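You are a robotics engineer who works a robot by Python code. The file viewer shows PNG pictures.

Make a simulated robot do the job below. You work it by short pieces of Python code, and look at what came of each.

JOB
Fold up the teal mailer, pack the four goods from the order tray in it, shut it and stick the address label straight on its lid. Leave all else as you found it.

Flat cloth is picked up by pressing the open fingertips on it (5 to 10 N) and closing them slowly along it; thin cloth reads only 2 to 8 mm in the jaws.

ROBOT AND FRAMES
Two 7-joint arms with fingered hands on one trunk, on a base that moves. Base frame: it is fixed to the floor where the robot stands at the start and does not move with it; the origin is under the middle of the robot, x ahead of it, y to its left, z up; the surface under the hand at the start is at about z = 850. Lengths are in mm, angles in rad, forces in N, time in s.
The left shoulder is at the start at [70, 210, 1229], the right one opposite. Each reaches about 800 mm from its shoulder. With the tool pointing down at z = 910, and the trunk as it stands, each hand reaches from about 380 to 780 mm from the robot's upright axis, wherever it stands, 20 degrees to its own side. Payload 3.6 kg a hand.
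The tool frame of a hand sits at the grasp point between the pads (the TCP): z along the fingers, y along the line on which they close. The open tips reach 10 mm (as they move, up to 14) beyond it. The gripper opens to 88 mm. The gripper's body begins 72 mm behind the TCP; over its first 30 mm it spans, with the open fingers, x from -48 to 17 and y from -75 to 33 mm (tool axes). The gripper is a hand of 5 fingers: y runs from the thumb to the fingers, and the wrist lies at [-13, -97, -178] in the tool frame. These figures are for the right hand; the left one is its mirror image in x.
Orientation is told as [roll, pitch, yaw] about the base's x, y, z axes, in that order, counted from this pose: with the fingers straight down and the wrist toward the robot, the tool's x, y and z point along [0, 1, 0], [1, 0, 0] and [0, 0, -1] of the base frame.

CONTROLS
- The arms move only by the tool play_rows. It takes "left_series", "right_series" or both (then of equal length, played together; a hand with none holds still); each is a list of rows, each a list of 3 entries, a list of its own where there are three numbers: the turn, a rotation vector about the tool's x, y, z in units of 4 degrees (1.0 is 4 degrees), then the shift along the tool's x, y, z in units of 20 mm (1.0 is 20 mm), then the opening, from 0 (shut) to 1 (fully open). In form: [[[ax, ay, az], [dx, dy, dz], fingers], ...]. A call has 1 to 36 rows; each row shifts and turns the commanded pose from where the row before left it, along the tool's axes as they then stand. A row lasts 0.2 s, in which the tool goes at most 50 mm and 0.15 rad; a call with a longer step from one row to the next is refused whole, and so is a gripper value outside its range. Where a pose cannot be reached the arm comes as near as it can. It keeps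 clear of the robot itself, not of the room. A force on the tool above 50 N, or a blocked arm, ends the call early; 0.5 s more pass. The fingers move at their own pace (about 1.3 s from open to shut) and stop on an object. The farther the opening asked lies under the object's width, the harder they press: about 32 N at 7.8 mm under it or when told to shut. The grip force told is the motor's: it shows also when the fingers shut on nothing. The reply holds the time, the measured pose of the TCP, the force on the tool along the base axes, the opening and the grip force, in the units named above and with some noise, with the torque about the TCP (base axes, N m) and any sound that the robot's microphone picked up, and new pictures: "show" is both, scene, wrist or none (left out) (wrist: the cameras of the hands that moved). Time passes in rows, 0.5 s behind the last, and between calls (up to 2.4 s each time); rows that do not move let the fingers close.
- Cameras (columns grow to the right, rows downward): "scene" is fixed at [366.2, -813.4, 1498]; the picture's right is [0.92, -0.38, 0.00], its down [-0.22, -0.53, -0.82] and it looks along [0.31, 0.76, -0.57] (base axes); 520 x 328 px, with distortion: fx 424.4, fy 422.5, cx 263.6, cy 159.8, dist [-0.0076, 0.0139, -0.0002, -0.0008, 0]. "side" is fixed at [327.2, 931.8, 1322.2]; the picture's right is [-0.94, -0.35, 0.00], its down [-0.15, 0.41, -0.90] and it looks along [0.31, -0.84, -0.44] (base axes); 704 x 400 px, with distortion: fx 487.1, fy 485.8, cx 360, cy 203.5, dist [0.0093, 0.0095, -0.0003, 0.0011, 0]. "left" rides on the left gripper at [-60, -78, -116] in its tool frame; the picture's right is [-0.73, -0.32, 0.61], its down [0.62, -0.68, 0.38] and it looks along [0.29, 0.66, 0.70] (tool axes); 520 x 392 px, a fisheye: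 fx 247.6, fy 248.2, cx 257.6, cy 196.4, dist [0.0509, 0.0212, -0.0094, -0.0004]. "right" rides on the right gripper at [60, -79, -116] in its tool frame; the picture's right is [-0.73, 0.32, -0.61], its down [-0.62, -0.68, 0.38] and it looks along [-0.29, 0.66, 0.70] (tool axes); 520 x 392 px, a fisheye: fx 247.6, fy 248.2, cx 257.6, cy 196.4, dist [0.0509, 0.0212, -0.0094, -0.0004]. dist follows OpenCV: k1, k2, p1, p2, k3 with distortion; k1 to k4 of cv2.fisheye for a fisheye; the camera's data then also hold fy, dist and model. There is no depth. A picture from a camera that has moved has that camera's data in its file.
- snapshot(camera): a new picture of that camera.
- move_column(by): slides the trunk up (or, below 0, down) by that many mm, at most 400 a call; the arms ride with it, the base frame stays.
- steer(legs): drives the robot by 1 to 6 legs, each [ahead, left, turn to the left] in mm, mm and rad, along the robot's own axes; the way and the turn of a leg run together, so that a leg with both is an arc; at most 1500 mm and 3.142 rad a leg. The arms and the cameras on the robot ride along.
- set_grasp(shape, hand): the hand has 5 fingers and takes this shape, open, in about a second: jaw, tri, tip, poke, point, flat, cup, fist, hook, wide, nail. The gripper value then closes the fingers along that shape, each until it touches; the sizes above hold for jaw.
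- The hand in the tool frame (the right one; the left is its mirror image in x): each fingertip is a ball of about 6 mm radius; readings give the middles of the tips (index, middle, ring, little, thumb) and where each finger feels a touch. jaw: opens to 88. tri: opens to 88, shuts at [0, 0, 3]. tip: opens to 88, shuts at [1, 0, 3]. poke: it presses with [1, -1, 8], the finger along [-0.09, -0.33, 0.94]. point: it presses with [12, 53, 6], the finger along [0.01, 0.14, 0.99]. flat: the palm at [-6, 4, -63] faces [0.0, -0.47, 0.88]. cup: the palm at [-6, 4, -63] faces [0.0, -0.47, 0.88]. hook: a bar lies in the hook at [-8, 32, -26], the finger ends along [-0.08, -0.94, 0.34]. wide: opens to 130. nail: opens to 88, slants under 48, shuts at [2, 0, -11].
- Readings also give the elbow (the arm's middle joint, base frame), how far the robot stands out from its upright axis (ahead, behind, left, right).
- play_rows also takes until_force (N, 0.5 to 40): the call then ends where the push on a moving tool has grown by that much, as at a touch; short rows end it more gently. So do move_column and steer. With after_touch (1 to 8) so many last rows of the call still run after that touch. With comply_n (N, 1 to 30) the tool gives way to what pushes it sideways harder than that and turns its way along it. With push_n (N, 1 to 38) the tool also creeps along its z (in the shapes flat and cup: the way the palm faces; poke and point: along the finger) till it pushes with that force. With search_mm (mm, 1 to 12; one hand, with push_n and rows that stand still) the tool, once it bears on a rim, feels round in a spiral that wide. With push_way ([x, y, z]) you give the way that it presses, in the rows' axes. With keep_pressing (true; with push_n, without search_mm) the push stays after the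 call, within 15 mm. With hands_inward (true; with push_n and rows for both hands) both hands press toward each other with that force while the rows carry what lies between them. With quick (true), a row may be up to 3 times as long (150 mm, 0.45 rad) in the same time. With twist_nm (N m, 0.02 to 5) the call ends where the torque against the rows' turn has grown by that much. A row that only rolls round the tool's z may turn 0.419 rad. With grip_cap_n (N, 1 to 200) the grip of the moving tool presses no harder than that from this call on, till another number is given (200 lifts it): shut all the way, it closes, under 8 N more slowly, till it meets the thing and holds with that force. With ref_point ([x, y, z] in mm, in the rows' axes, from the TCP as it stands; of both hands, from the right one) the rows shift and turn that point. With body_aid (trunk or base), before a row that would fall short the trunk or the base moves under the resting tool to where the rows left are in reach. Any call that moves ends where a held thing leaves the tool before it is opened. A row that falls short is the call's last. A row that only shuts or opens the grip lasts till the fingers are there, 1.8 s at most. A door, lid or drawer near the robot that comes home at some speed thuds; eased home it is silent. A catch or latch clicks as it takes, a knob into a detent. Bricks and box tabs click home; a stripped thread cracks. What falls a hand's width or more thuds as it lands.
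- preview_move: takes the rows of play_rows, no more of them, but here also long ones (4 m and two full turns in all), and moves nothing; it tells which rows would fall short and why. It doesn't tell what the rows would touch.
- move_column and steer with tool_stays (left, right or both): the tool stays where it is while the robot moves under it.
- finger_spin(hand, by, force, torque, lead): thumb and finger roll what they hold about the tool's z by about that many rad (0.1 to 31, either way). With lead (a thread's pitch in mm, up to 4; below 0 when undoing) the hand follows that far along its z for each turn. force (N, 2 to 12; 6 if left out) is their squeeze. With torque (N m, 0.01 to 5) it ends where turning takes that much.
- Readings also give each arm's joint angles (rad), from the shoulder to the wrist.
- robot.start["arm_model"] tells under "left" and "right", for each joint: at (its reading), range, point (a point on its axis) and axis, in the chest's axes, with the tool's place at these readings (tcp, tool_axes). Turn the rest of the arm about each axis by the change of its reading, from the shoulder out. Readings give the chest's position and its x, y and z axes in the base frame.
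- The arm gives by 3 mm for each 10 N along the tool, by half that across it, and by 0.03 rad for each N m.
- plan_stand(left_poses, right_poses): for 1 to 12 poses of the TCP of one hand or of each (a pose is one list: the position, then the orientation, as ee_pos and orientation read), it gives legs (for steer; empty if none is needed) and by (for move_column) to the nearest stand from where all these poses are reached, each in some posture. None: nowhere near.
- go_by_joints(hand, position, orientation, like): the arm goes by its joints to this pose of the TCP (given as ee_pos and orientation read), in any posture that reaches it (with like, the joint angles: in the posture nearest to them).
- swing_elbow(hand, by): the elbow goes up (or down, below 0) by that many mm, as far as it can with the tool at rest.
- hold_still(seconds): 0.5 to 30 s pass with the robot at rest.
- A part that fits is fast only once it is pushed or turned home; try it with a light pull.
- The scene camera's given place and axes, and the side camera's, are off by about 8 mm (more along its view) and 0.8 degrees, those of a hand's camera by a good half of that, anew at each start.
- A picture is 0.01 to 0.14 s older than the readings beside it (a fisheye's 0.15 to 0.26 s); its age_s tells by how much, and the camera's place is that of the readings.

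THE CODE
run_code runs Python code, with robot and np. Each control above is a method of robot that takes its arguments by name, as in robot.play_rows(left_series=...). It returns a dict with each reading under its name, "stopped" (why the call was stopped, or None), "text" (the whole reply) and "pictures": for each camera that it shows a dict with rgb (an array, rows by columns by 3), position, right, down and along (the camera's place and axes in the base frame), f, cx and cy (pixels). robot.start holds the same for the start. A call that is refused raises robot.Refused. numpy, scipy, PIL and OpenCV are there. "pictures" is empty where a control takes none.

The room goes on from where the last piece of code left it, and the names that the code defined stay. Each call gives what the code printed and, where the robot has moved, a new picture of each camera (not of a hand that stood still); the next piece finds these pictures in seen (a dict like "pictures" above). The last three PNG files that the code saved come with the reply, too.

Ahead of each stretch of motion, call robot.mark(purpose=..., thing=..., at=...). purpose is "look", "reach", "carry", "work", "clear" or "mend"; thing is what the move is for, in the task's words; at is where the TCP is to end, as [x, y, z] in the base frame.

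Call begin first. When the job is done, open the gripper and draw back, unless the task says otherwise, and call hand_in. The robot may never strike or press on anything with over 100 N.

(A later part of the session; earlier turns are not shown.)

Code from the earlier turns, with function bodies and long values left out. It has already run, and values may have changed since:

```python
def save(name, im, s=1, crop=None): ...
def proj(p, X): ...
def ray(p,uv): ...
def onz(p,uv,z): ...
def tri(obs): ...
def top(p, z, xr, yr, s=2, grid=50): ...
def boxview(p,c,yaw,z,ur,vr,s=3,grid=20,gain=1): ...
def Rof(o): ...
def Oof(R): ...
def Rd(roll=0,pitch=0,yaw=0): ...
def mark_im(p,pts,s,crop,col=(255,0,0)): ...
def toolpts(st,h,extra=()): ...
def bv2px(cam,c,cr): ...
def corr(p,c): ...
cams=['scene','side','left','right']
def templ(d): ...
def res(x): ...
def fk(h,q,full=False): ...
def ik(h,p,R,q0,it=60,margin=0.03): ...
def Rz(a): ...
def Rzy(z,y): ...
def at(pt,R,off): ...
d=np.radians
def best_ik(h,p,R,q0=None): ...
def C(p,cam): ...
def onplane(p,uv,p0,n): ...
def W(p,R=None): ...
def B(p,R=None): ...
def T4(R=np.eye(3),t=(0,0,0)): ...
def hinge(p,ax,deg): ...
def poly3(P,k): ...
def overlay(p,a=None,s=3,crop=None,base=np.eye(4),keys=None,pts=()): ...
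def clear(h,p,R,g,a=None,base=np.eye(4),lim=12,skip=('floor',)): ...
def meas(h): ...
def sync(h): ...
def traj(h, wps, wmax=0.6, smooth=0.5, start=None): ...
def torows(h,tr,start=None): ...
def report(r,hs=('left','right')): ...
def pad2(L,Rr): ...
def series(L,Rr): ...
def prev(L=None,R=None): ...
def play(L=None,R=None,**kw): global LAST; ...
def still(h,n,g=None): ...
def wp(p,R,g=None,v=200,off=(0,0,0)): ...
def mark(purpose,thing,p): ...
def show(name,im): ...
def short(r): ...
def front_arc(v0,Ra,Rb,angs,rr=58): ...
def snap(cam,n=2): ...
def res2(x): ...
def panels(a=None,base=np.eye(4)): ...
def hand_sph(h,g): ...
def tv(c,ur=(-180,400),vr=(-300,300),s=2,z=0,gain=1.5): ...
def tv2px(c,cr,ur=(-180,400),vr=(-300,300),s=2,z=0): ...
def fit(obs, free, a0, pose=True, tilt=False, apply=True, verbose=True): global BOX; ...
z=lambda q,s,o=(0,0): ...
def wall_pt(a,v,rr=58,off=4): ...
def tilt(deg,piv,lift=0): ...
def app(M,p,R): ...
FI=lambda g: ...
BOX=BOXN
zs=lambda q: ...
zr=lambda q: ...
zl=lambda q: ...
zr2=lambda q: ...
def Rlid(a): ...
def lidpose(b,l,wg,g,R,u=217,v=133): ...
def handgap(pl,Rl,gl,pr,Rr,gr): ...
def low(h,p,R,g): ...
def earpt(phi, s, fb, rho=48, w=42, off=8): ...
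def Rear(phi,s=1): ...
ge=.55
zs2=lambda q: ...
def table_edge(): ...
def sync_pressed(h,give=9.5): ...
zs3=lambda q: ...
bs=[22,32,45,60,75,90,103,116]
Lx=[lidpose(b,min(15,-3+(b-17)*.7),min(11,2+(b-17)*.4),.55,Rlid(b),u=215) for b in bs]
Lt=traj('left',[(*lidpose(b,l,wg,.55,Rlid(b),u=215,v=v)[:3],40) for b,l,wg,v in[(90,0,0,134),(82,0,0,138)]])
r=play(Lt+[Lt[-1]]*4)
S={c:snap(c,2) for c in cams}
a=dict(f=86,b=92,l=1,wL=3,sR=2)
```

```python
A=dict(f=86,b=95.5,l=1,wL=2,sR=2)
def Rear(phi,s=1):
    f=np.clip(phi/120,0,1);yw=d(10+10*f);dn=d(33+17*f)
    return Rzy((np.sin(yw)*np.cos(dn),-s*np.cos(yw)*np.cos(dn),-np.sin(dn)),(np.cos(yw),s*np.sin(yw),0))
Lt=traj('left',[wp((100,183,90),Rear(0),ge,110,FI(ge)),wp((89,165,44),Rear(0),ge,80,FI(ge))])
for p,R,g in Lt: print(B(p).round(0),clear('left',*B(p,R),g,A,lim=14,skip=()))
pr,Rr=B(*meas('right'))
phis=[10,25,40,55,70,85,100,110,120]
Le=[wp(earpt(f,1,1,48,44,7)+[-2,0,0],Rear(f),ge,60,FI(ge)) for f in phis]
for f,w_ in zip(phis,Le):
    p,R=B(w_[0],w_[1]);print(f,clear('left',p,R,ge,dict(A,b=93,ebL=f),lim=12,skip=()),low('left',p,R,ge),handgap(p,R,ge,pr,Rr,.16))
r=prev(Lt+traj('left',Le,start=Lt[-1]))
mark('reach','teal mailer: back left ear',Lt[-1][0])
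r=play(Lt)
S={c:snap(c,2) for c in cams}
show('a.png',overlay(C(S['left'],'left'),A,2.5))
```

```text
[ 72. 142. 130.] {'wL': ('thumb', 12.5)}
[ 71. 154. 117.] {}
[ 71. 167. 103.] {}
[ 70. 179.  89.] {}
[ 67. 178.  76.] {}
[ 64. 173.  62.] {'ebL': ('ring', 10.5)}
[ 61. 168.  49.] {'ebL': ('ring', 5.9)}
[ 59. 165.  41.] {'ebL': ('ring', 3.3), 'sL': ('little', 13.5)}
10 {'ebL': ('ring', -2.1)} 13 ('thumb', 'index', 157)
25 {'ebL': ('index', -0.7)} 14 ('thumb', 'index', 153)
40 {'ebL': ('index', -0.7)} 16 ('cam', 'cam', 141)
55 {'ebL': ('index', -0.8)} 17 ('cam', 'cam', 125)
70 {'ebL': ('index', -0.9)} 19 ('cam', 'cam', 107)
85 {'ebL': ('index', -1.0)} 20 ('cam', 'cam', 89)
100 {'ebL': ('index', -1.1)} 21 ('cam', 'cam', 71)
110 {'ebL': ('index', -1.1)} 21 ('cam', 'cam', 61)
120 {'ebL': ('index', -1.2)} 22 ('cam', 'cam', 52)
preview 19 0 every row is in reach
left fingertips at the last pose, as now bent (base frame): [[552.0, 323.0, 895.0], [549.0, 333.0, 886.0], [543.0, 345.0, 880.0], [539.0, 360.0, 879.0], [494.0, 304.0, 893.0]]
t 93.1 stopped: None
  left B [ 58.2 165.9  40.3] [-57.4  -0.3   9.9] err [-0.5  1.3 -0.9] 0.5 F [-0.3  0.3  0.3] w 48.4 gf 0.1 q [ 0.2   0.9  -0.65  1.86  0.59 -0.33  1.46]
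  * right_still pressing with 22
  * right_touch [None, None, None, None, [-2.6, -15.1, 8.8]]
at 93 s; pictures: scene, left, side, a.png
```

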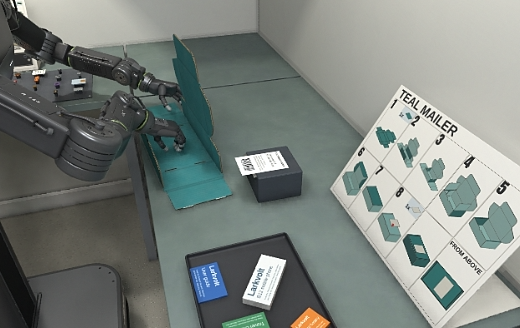

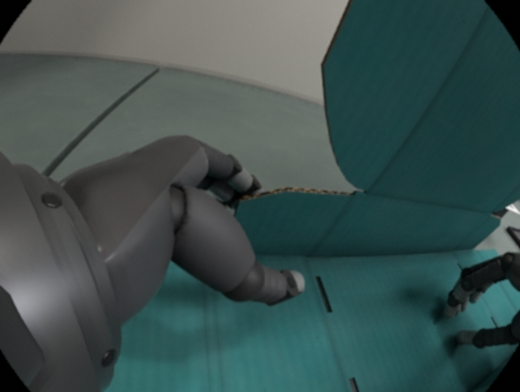

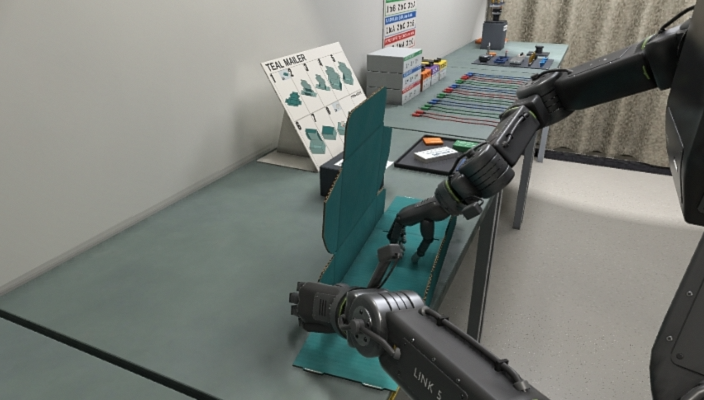

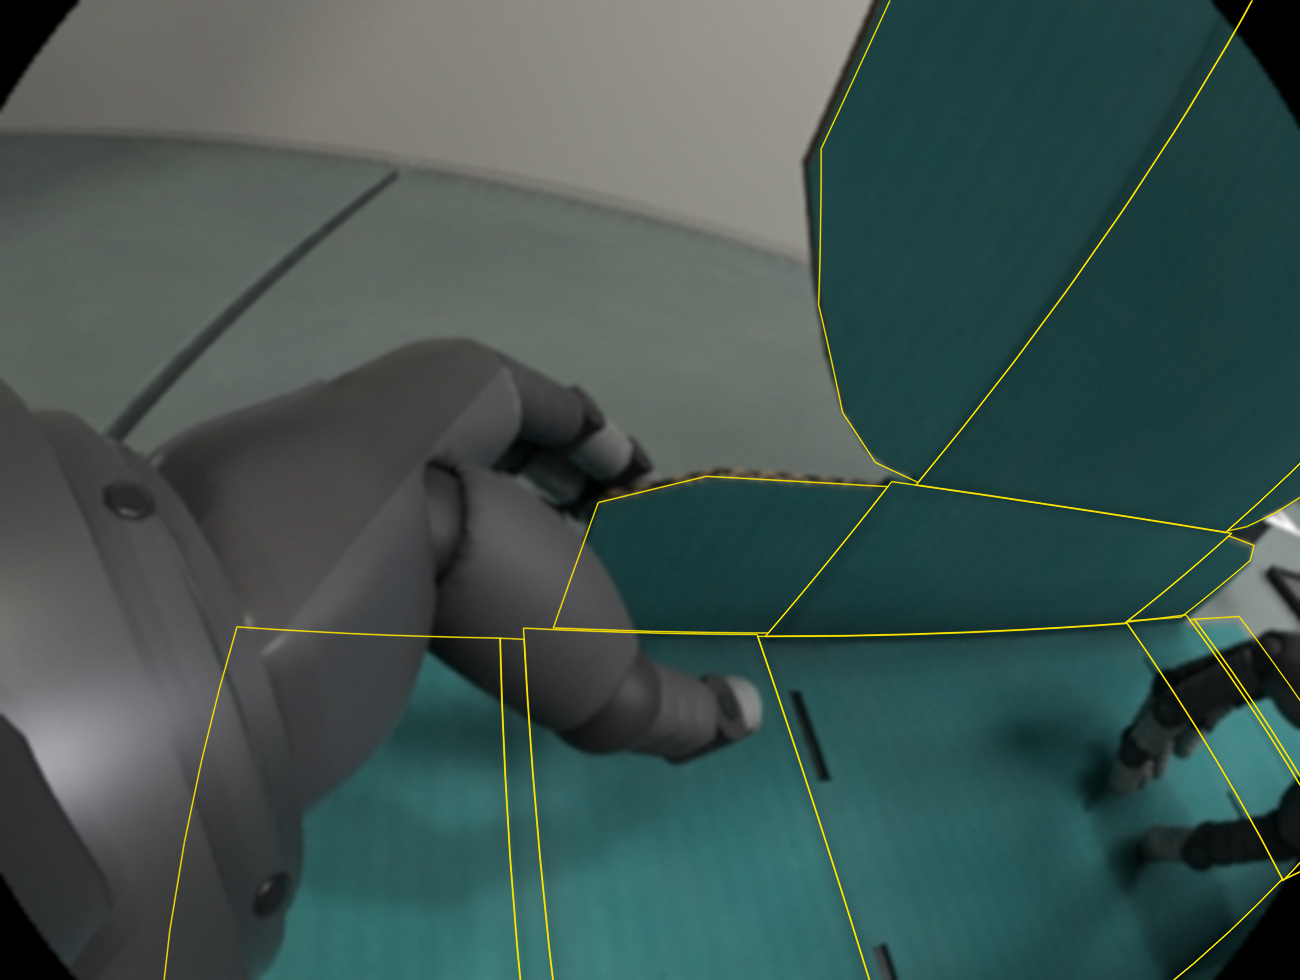

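```python
Lt=traj('left',Le)
mark('work','teal mailer: fold the back left ear in',Lt[-1][0])
r=play(Lt,until_force=9)
if r['stopped'] is None:
    r=robot.hold_still(seconds=2.5);LAST=r;print(r['time_s'],np.array(r['left_mean force'])@Rz(BOX['yaw']),r.get('left_touch'),r.get('right_touch'))
S={c:snap(c,2) for c in cams}
a=dict(A,b=92,ebL=120)
show('a.png',overlay(C(S['left'],'left'),a,2.5));show('b.png',overlay(C(S['right'],'right'),a,2.5))
```

```text
t 98.1 stopped: None
  left B [-0.8 93.4 41.5] [-40.   -0.2  20. ] err [-0.4  1.3 -1.2] 0.2 F [-0.2  1.   0. ] w 49.1 gf 0.0 q [ 0.08  0.53 -0.6   2.16  0.   -1.1   1.57]
  * left_touch [[-7.6, 33.6, 10.0], None, None, None, None]
  * right_still pressing with 22
  * right_touch [None, None, None, None, [-3.5, -14.8, 9.0]]
100.6 [-0.14  0.79 -0.03] [[-8.1, 31.6, 9.3], None, None, None, None] [None, None, None, None, [-2.9, -15.2, 9.5]]
at 101 s; pictures: scene, left, side, a.png, b.png
```

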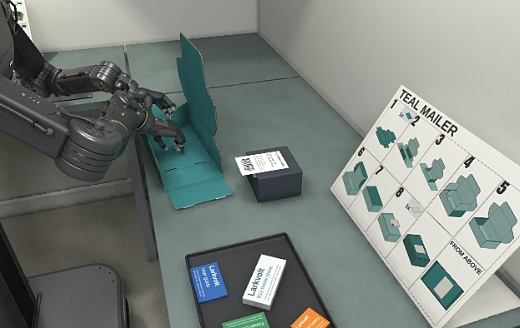

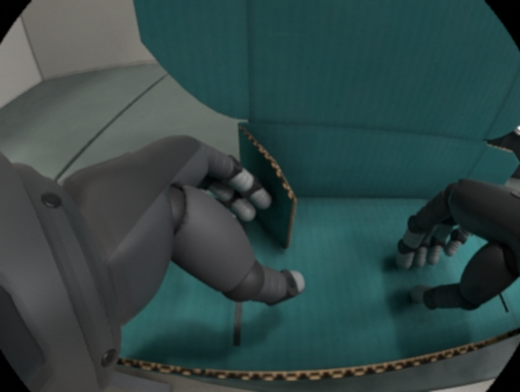

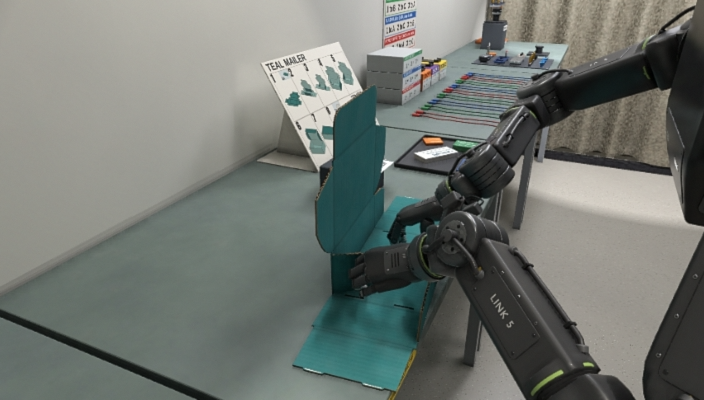

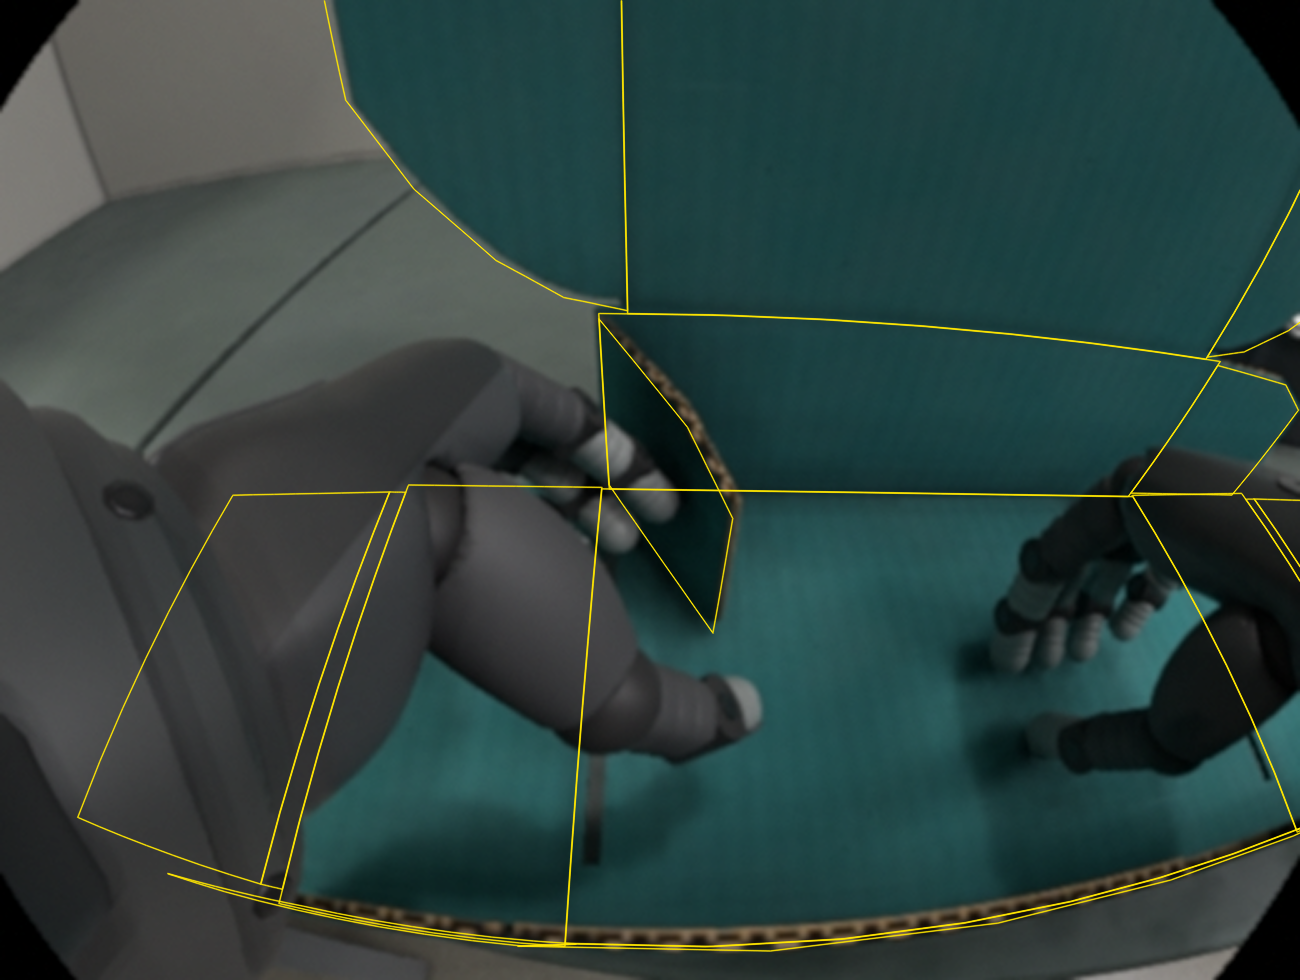

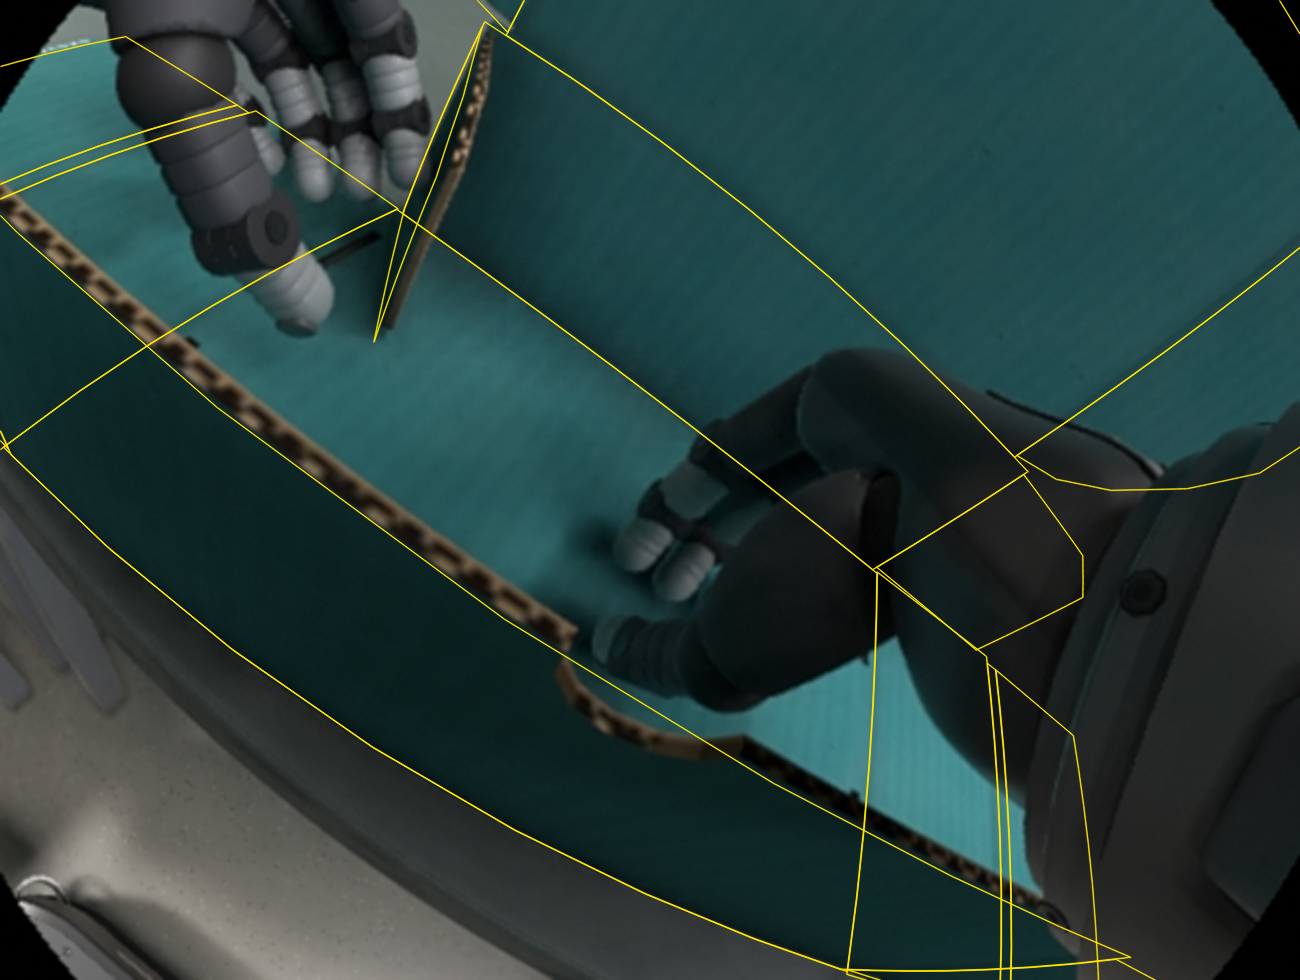

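```python
A=dict(f=87,b=92,l=1,wL=1,sR=2,ebL=92)
gf=.85;THg=lambda g:np.array([0,-7-43*g,1.5])
def Rfe(yw,dn,s=1):
    yw=d(yw);dn=d(dn);return Rzy((np.sin(yw)*np.cos(dn),-s*np.cos(yw)*np.cos(dn),-np.sin(dn)),(np.cos(yw),s*np.sin(yw),0))
Rf=Rfe(26,52)
Lw=[wp((-30,125,48),Rfe(22,51),.6,100,THg(.6)),wp((-55,200,55),Rf,gf,160,THg(gf)),wp((-95,200,50),Rf,gf,140,THg(gf)),wp((-93,165,44),Rf,gf,100,THg(gf))]
Lt=traj('left',Lw)
for p,R,g in Lt: print(B(p+R@THg(g)).round(0),clear('left',*B(p,R),g,A,lim=10,skip=()))
phis=[10,25,40,55,70,85,100,110,118]
Le=[wp(earpt(f,1,-1,48,42,7.5),Rf,gf,60,THg(gf)) for f in phis]
for f,w_ in zip(phis,Le):
    p,R=B(w_[0],w_[1]);print(f,clear('left',p,R,gf,dict(A,f=90,efL=f),lim=12,skip=()),low('left',p,R,gf),handgap(p,R,gf,pr,Rr,.16))
r=prev(Lt+traj('left',Le,start=Lt[-1]))
```

```text
[-29.  90.  43.] {'ebL': ('index', -6.9)}
[-30. 107.  45.] {'ebL': ('index', 3.6)}
[-31. 125.  48.] {}
[-38. 150.  50.] {}
[-47. 175.  53.] {}
[-58. 197.  54.] {}
[-80. 199.  52.] {'efL': ('thumb', 5.2)}
[-93. 191.  49.] {'efL': ('thumb', 6.4)}
[-94. 175.  46.] {'efL': ('thumb', 5.8)}
[-93. 165.  44.] {'efL': ('thumb', 5.2)}
10 {'efL': ('thumb', -0.4)} 23 ('cam', 'cam', 117)
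25 {'efL': ('thumb', -0.4)} 23 ('cam', 'cam', 115)
40 {'efL': ('thumb', -0.4)} 23 ('cam', 'cam', 111)
55 {'efL': ('thumb', -0.4)} 23 ('cam', 'cam', 105)
70 {'efL': ('thumb', -0.4)} 23 ('cam', 'cam', 98)
85 {'efL': ('thumb', -0.4)} 23 ('cam', 'cam', 89)
100 {'efL': ('thumb', -0.4)} 23 ('cam', 'cam', 79)
110 {'efL': ('thumb', -0.4)} 23 ('cam', 'cam', 72)
118 {'efL': ('thumb', -0.4), 'ebL': ('index', 10.8)} 23 ('cam', 'cam', 66)
preview 21 0 every row is in reach
left fingertips at the last pose, as now bent (base frame): [[559.0, 354.0, 896.0], [553.0, 363.0, 887.0], [548.0, 375.0, 881.0], [541.0, 390.0, 881.0], [503.0, 329.0, 893.0]]
at 101 s; pictures: scene, side
```

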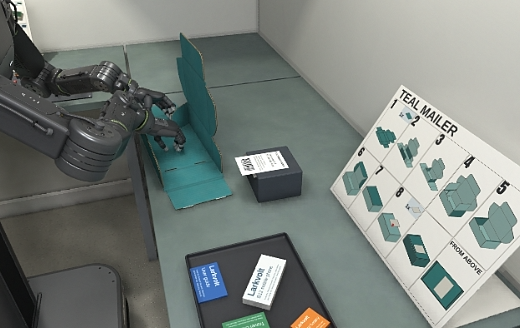

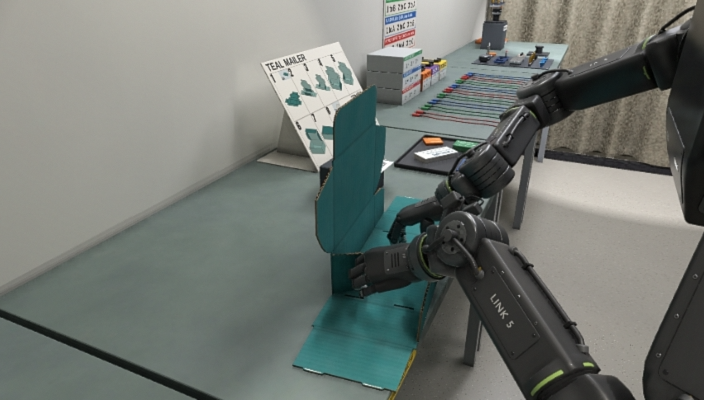

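```python
Lw=[wp((-30,125,48),Rfe(22,51),.6,70,THg(.6)),wp((-55,206,55),Rf,gf,160,THg(gf)),wp((-99,206,50),Rf,gf,140,THg(gf)),wp((-95,165,44),Rf,gf,100,THg(gf))]
Lt=traj('left',Lw)
mark('reach','teal mailer: front left ear',Lt[-1][0])
r=play(Lt)
S={c:snap(c,2) for c in cams}
show('a.png',overlay(C(S['left'],'left'),A,2.5));show('b.png',overlay(C(S['right'],'right'),A,2.5))
```

```text
t 103.2 stopped: None
  left B [-55.3 186.9  43.1] [-38.2  -0.2  25.8] err [ 0.9  2.  -2.1] 0.4 F [-0.1 -0.1  0.3] w 74.2 gf 0.0 q [-0.27  0.77 -0.38  2.4  -0.03 -1.06  1.69]
  * right_still pressing with 22
  * right_touch [None, None, None, None, [-2.7, -14.8, 8.9]]
at 103 s; pictures: scene, left, side, a.png, b.png
```

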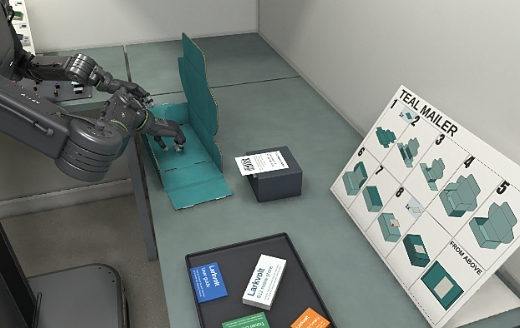

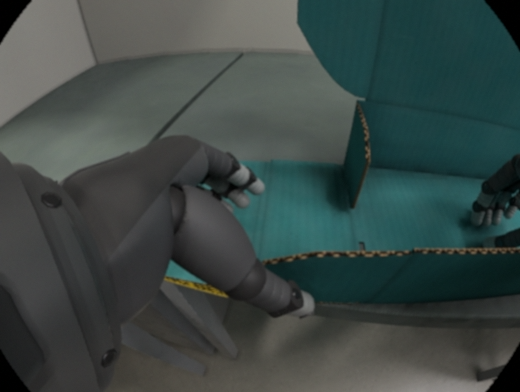

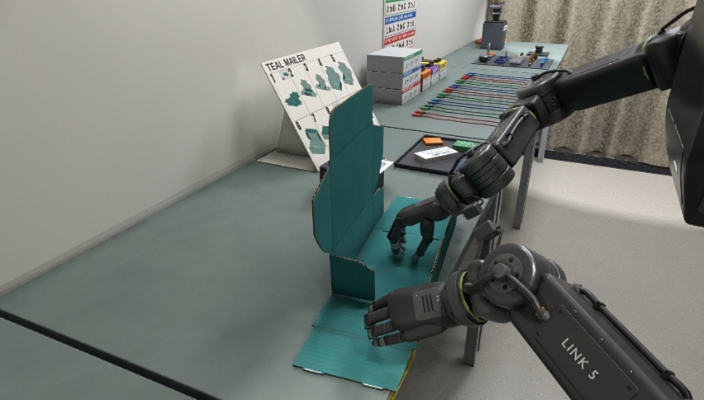

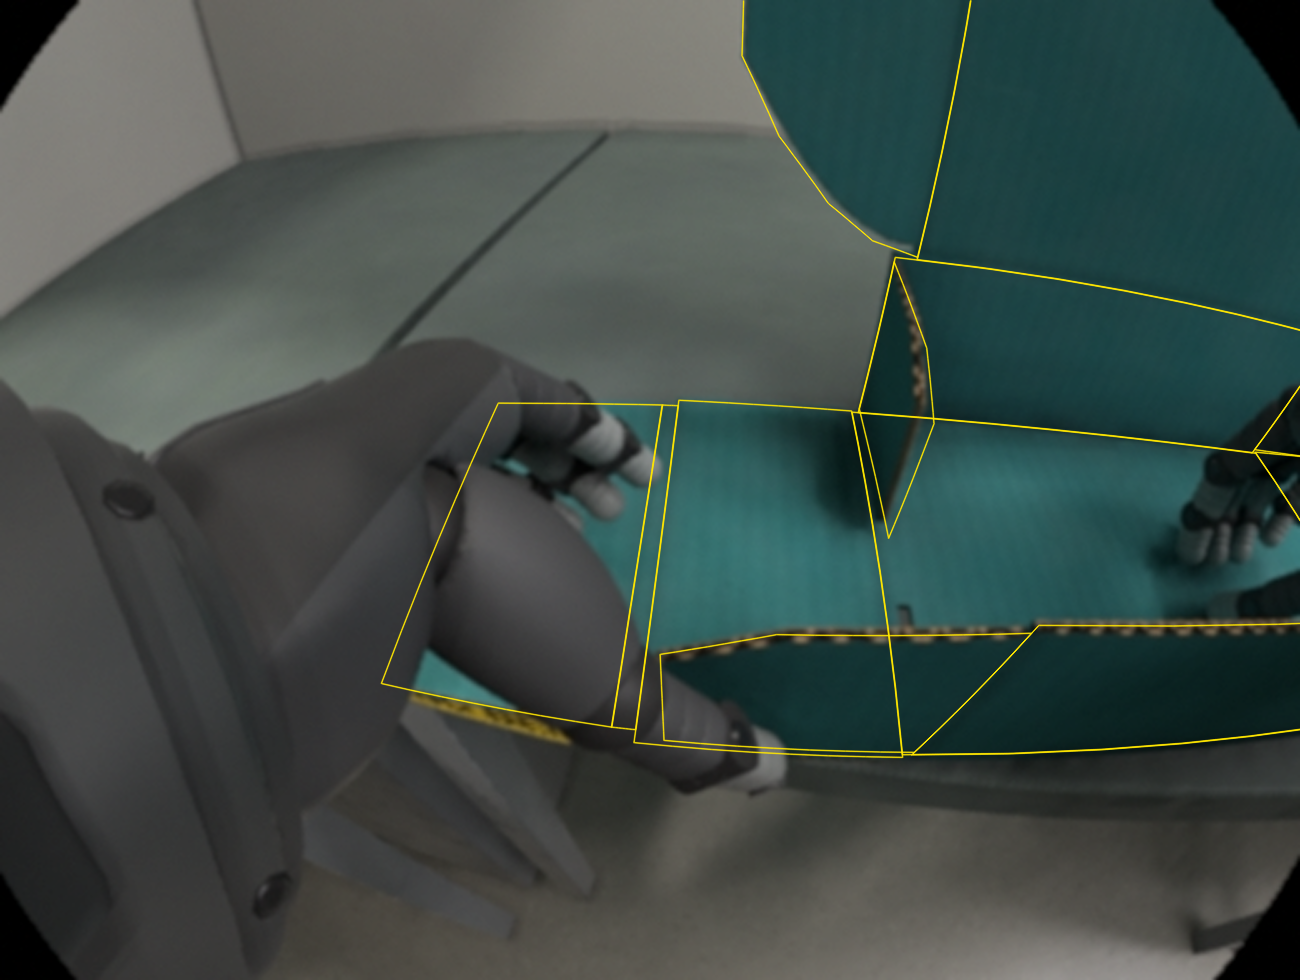

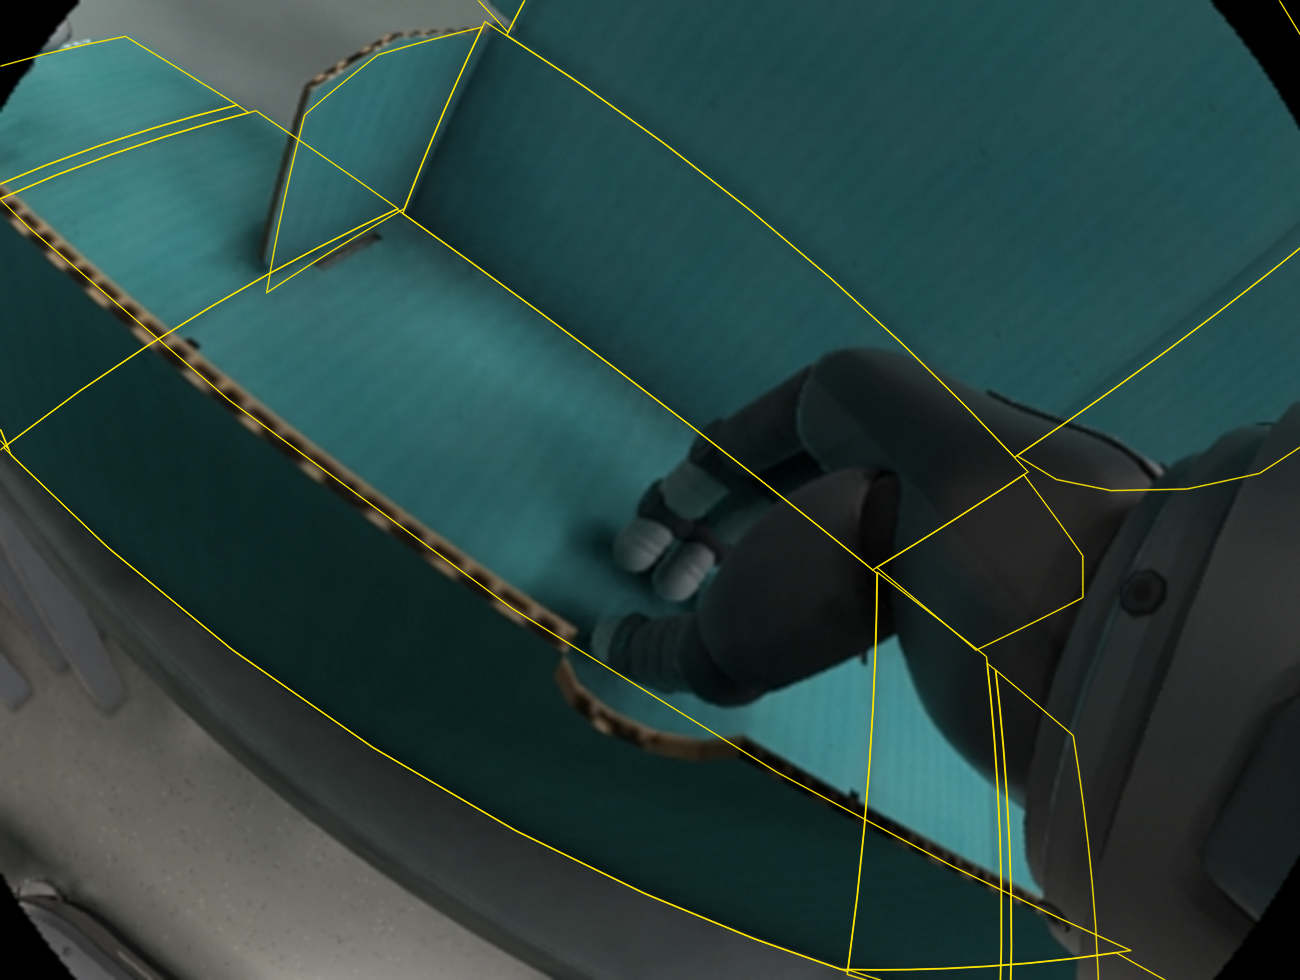

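```python
phis=[3,15,30,45,60,75,90,102,112,122]
Le=[wp(earpt(f,1,-1,48,42,6.5),Rf,gf,60,THg(gf)) for f in phis]
Lt=traj('left',Le)
mark('work','teal mailer: fold the front left ear in',Lt[-1][0])
r=play(Lt,until_force=9)
if r['stopped'] is None:
    r=robot.hold_still(seconds=2.5);LAST=r;print(r['time_s'],np.array(r['left_mean force'])@Rz(BOX['yaw']),r.get('left_touch'),r.get('right_touch'))
S={c:snap(c,2) for c in cams}
A.update(b=91,ebL=88);a=dict(A,f=89,efL=121)
show('a.png',overlay(C(S['left'],'left'),a,2.5));show('b.png',overlay(C(S['right'],'right'),a,2.5))
print(table_edge())
```

```text
t 108.5 stopped: None
  left B [  7.7 115.8  43.2] [-38.3  -0.2  25.7] err [1.5 0.6 0. ] 0.5 F [1.2 1.8 1.1] w 73.4 gf 0.0 q [ 0.06  0.52 -0.55  2.18 -0.04 -1.18  1.59]
  * left_touch [None, None, None, None, [-3.3, -50.1, 8.3]]
  * right_still pressing with 22
  * right_touch [None, None, None, None, [-2.2, -15.3, 8.6]]
111.0 [0.55 0.81 0.33] [None, None, None, None, [-3.1, -50.4, 8.3]] [None, None, None, None, [-2.9, -15.5, 8.6]]
[[-133.06 -273.86    0.  ]
 [ -94.63   23.67    0.  ]
 [ -56.2   321.2     0.  ]]
at 111 s; pictures: scene, left, side, a.png, b.png
```

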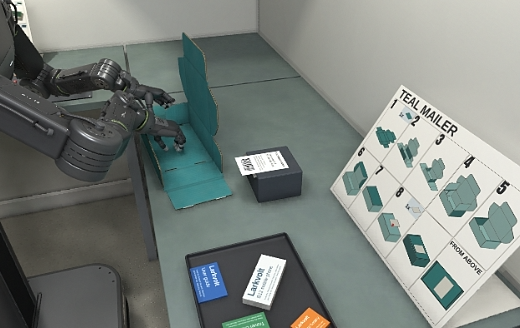

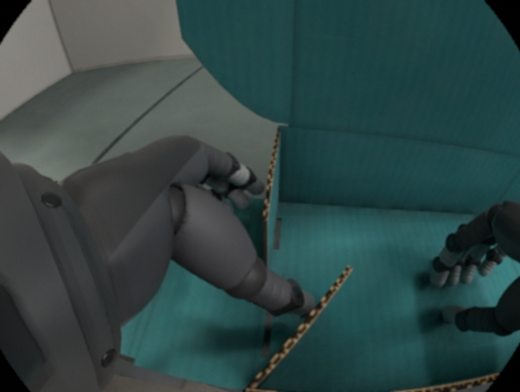

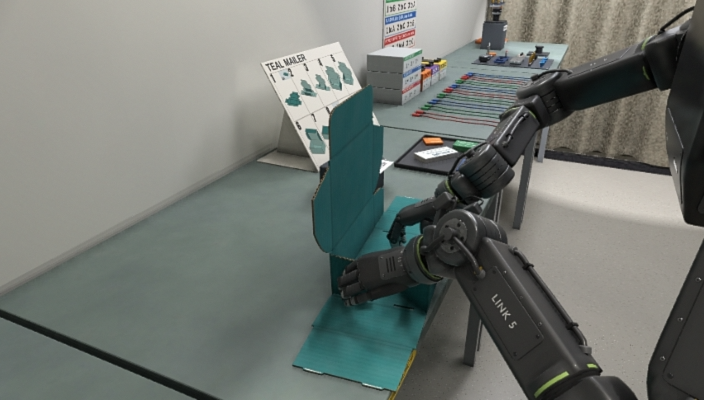

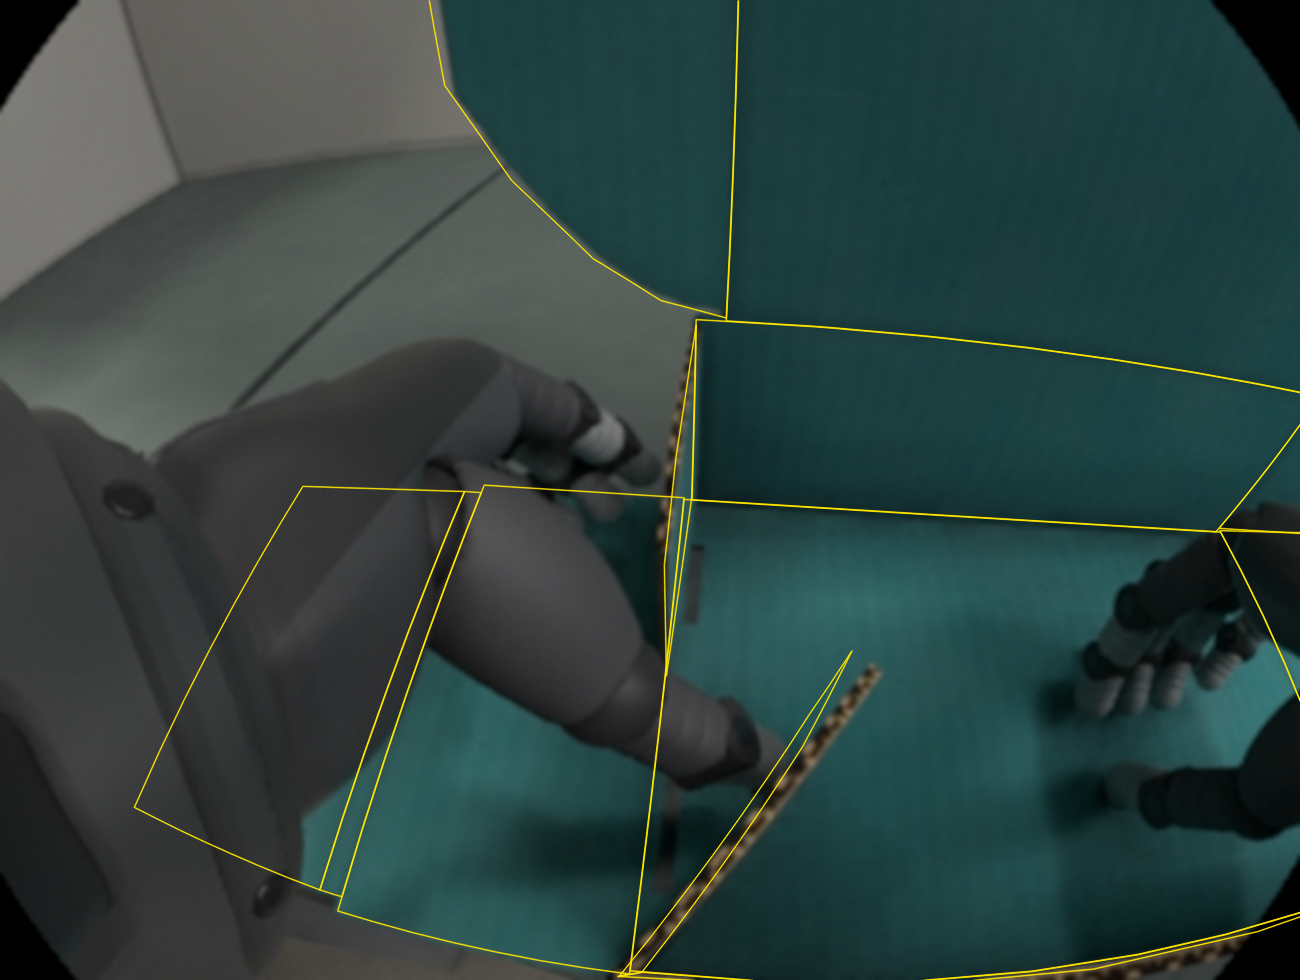

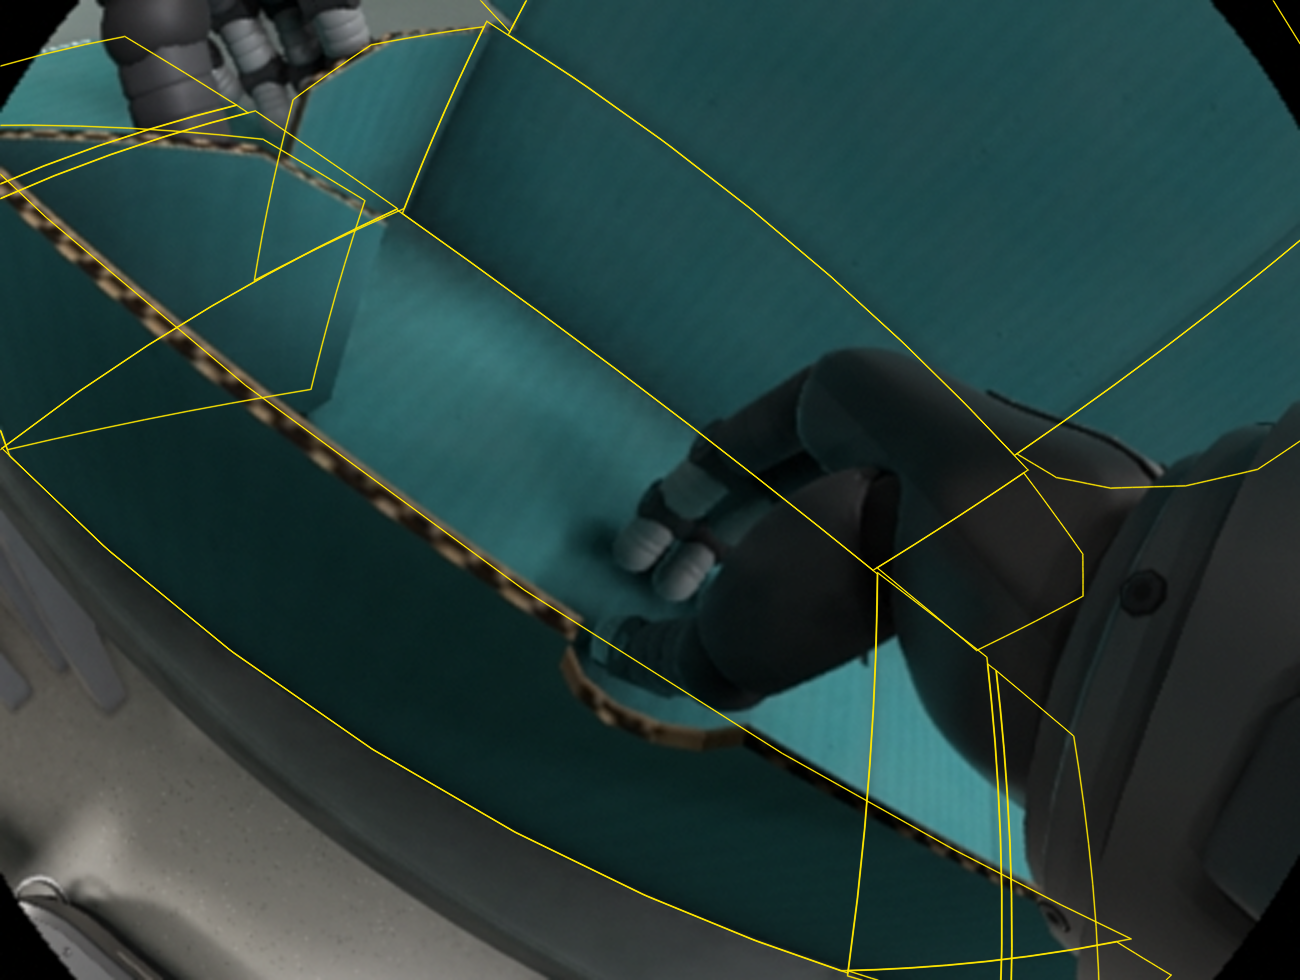

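```python
A.update(f=88.5,efL=92)
MID=lambda g,s=1:np.array([9.*s,6+43.5*g,3])
K0=Rd(0,-58,-10)
Lw=[wp((-32,130,48),Rf,gf,70,THg(gf)),wp((20,215,75),Rd(-20,-15,-35),1,170,MID(1)),wp((-85,262,55),Rd(0,-45,-20),1,200,MID(1)),wp((-135,262,20),K0,1,150,MID(1))]
Lt=traj('left',Lw)
for p,R,g in Lt: print(B(p+R@MID(g)).round(0),B(p+R@THg(g)).round(0),clear('left',*B(p,R),g,A,lim=12,skip=()),low('left',*B(p,R),g))
r=prev(Lt+traj('left',[wp((-130,255,-22),K0,1,100,MID(1)),wp((-82,252,-24),K0,1,100,MID(1))],start=Lt[-1]))
```

```text
[ 43. 146.  37.] [-32. 103.  43.] {'efL': ('thumb', -8.0)} 24
[ 43. 159.  39.] [-32. 115.  45.] {'efL': ('thumb', -6.3)} 26
[ 43. 171.  41.] [-33. 128.  48.] {'efL': ('thumb', 7.0)} 29
[ 43. 178.  45.] [-37. 142.  48.] {} 33
[ 42. 184.  49.] [-42. 155.  48.] {} 37
[ 41. 189.  52.] [-47. 169.  49.] {} 41
[ 40. 193.  56.] [-52. 183.  49.] {} 43
[ 38. 197.  60.] [-55. 198.  49.] {} 44
[ 35. 201.  64.] [-58. 212.  50.] {} 44
[ 32. 205.  67.] [-61. 227.  51.] {} 45
[ 28. 209.  70.] [-63. 241.  52.] {} 46
[ 23. 213.  73.] [-64. 255.  52.] {} 47
[ 13. 218.  73.] [-72. 264.  48.] {} 43
[ -1. 226.  71.] [-86. 267.  38.] {} 33
[-17. 233.  68.] [-101.  269.   28.] {} 22
[-33. 240.  65.] [-115.  271.   17.] {} 12
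[-49. 248.  62.] [-129.  273.    7.] {} 1
[-67. 255.  59.] [-142.  275.   -4.] {} -9
[-85. 261.  54.] [-155.  277.  -15.] {} -21
[-104.  262.   41.] [-169.  272.  -34.] {} -40
[-124.  262.   28.] [-182.  266.  -53.] {} -58
[-135.  262.   20.] [-190.  263.  -64.] {} -69
preview 28 0 every row is in reach
left fingertips at the last pose, as now bent (base frame): [[429.0, 459.0, 822.0], [431.0, 474.0, 822.0], [430.0, 488.0, 824.0], [420.0, 502.0, 831.0], [384.0, 470.0, 748.0]]
at 111 s; pictures: scene, side
```

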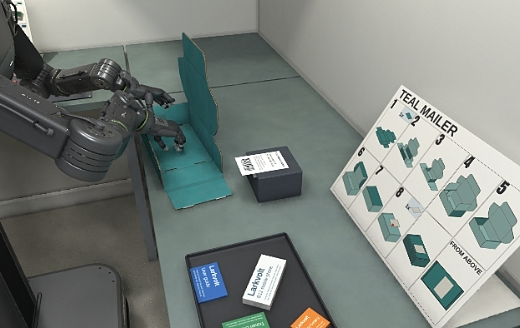

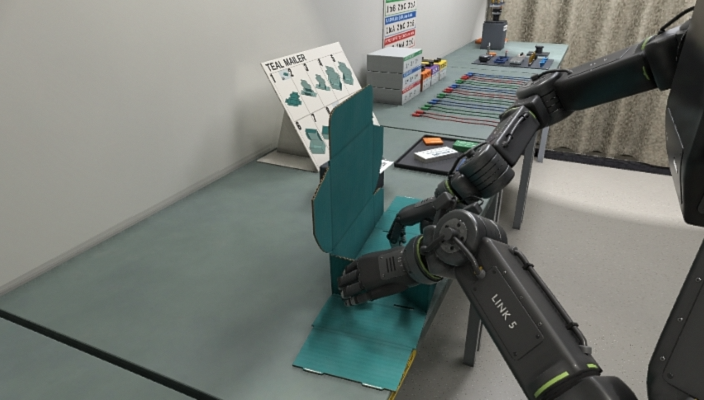

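```python
mark('reach','teal mailer: left side wall',Lt[-1][0])
r=play(Lt)
sync('right');prm,Rrm=B(*meas('right'))
mark('work','teal mailer: slide its left panel over the table edge',W(prm+[-33,4,0]))
r=play(None,still('right',2)+traj('right',[wp(prm+[-35,4,0],Rrm,.16,30)])+[wp(prm+[-32,4,0],Rrm,.16)[:3]],push_n=7,keep_pressing=True)
sync('right')
S={c:snap(c,2) for c in cams}
save('a.png',S['side']['rgb'],4,(250,70,500,400));save('b.png',S['scene']['rgb'],6,(90,20,290,220));save('c.png',S['right']['rgb'],2.5)
```

```text
t 117.0 stopped: None
  left B [-164.9  258.6  -23. ] [ -0.5 -58.2  -9.9] err [ 0.   0.5 -2.6] 0.4 F [ 1.  -0.3  0.2] w 85.5 gf 0.1 q [-0.88 -0.07  0.2   1.93 -0.36  0.67  0.42]
  * right_still pressing with 22
  * right_touch [None, None, None, None, [-2.1, -14.6, 9.2]]
t 119.7 stopped: None
  right B [-46.1 -14.4  10.5] [ 7.3 -7.   1.1] err [ 3.1 -2.  -0.7] 0.4 F [ 4.2 -0.6  9.2] w 16.9 gf 0.1 q [ 1.    0.6  -1.68  2.09  0.17 -1.27  1.61]
  * right_still pressing with 7
  * right_touch [None, None, None, None, [-2.5, -14.1, 8.9]]
at 120 s; pictures: scene, right, left, side, a.png, b.png, c.png
```

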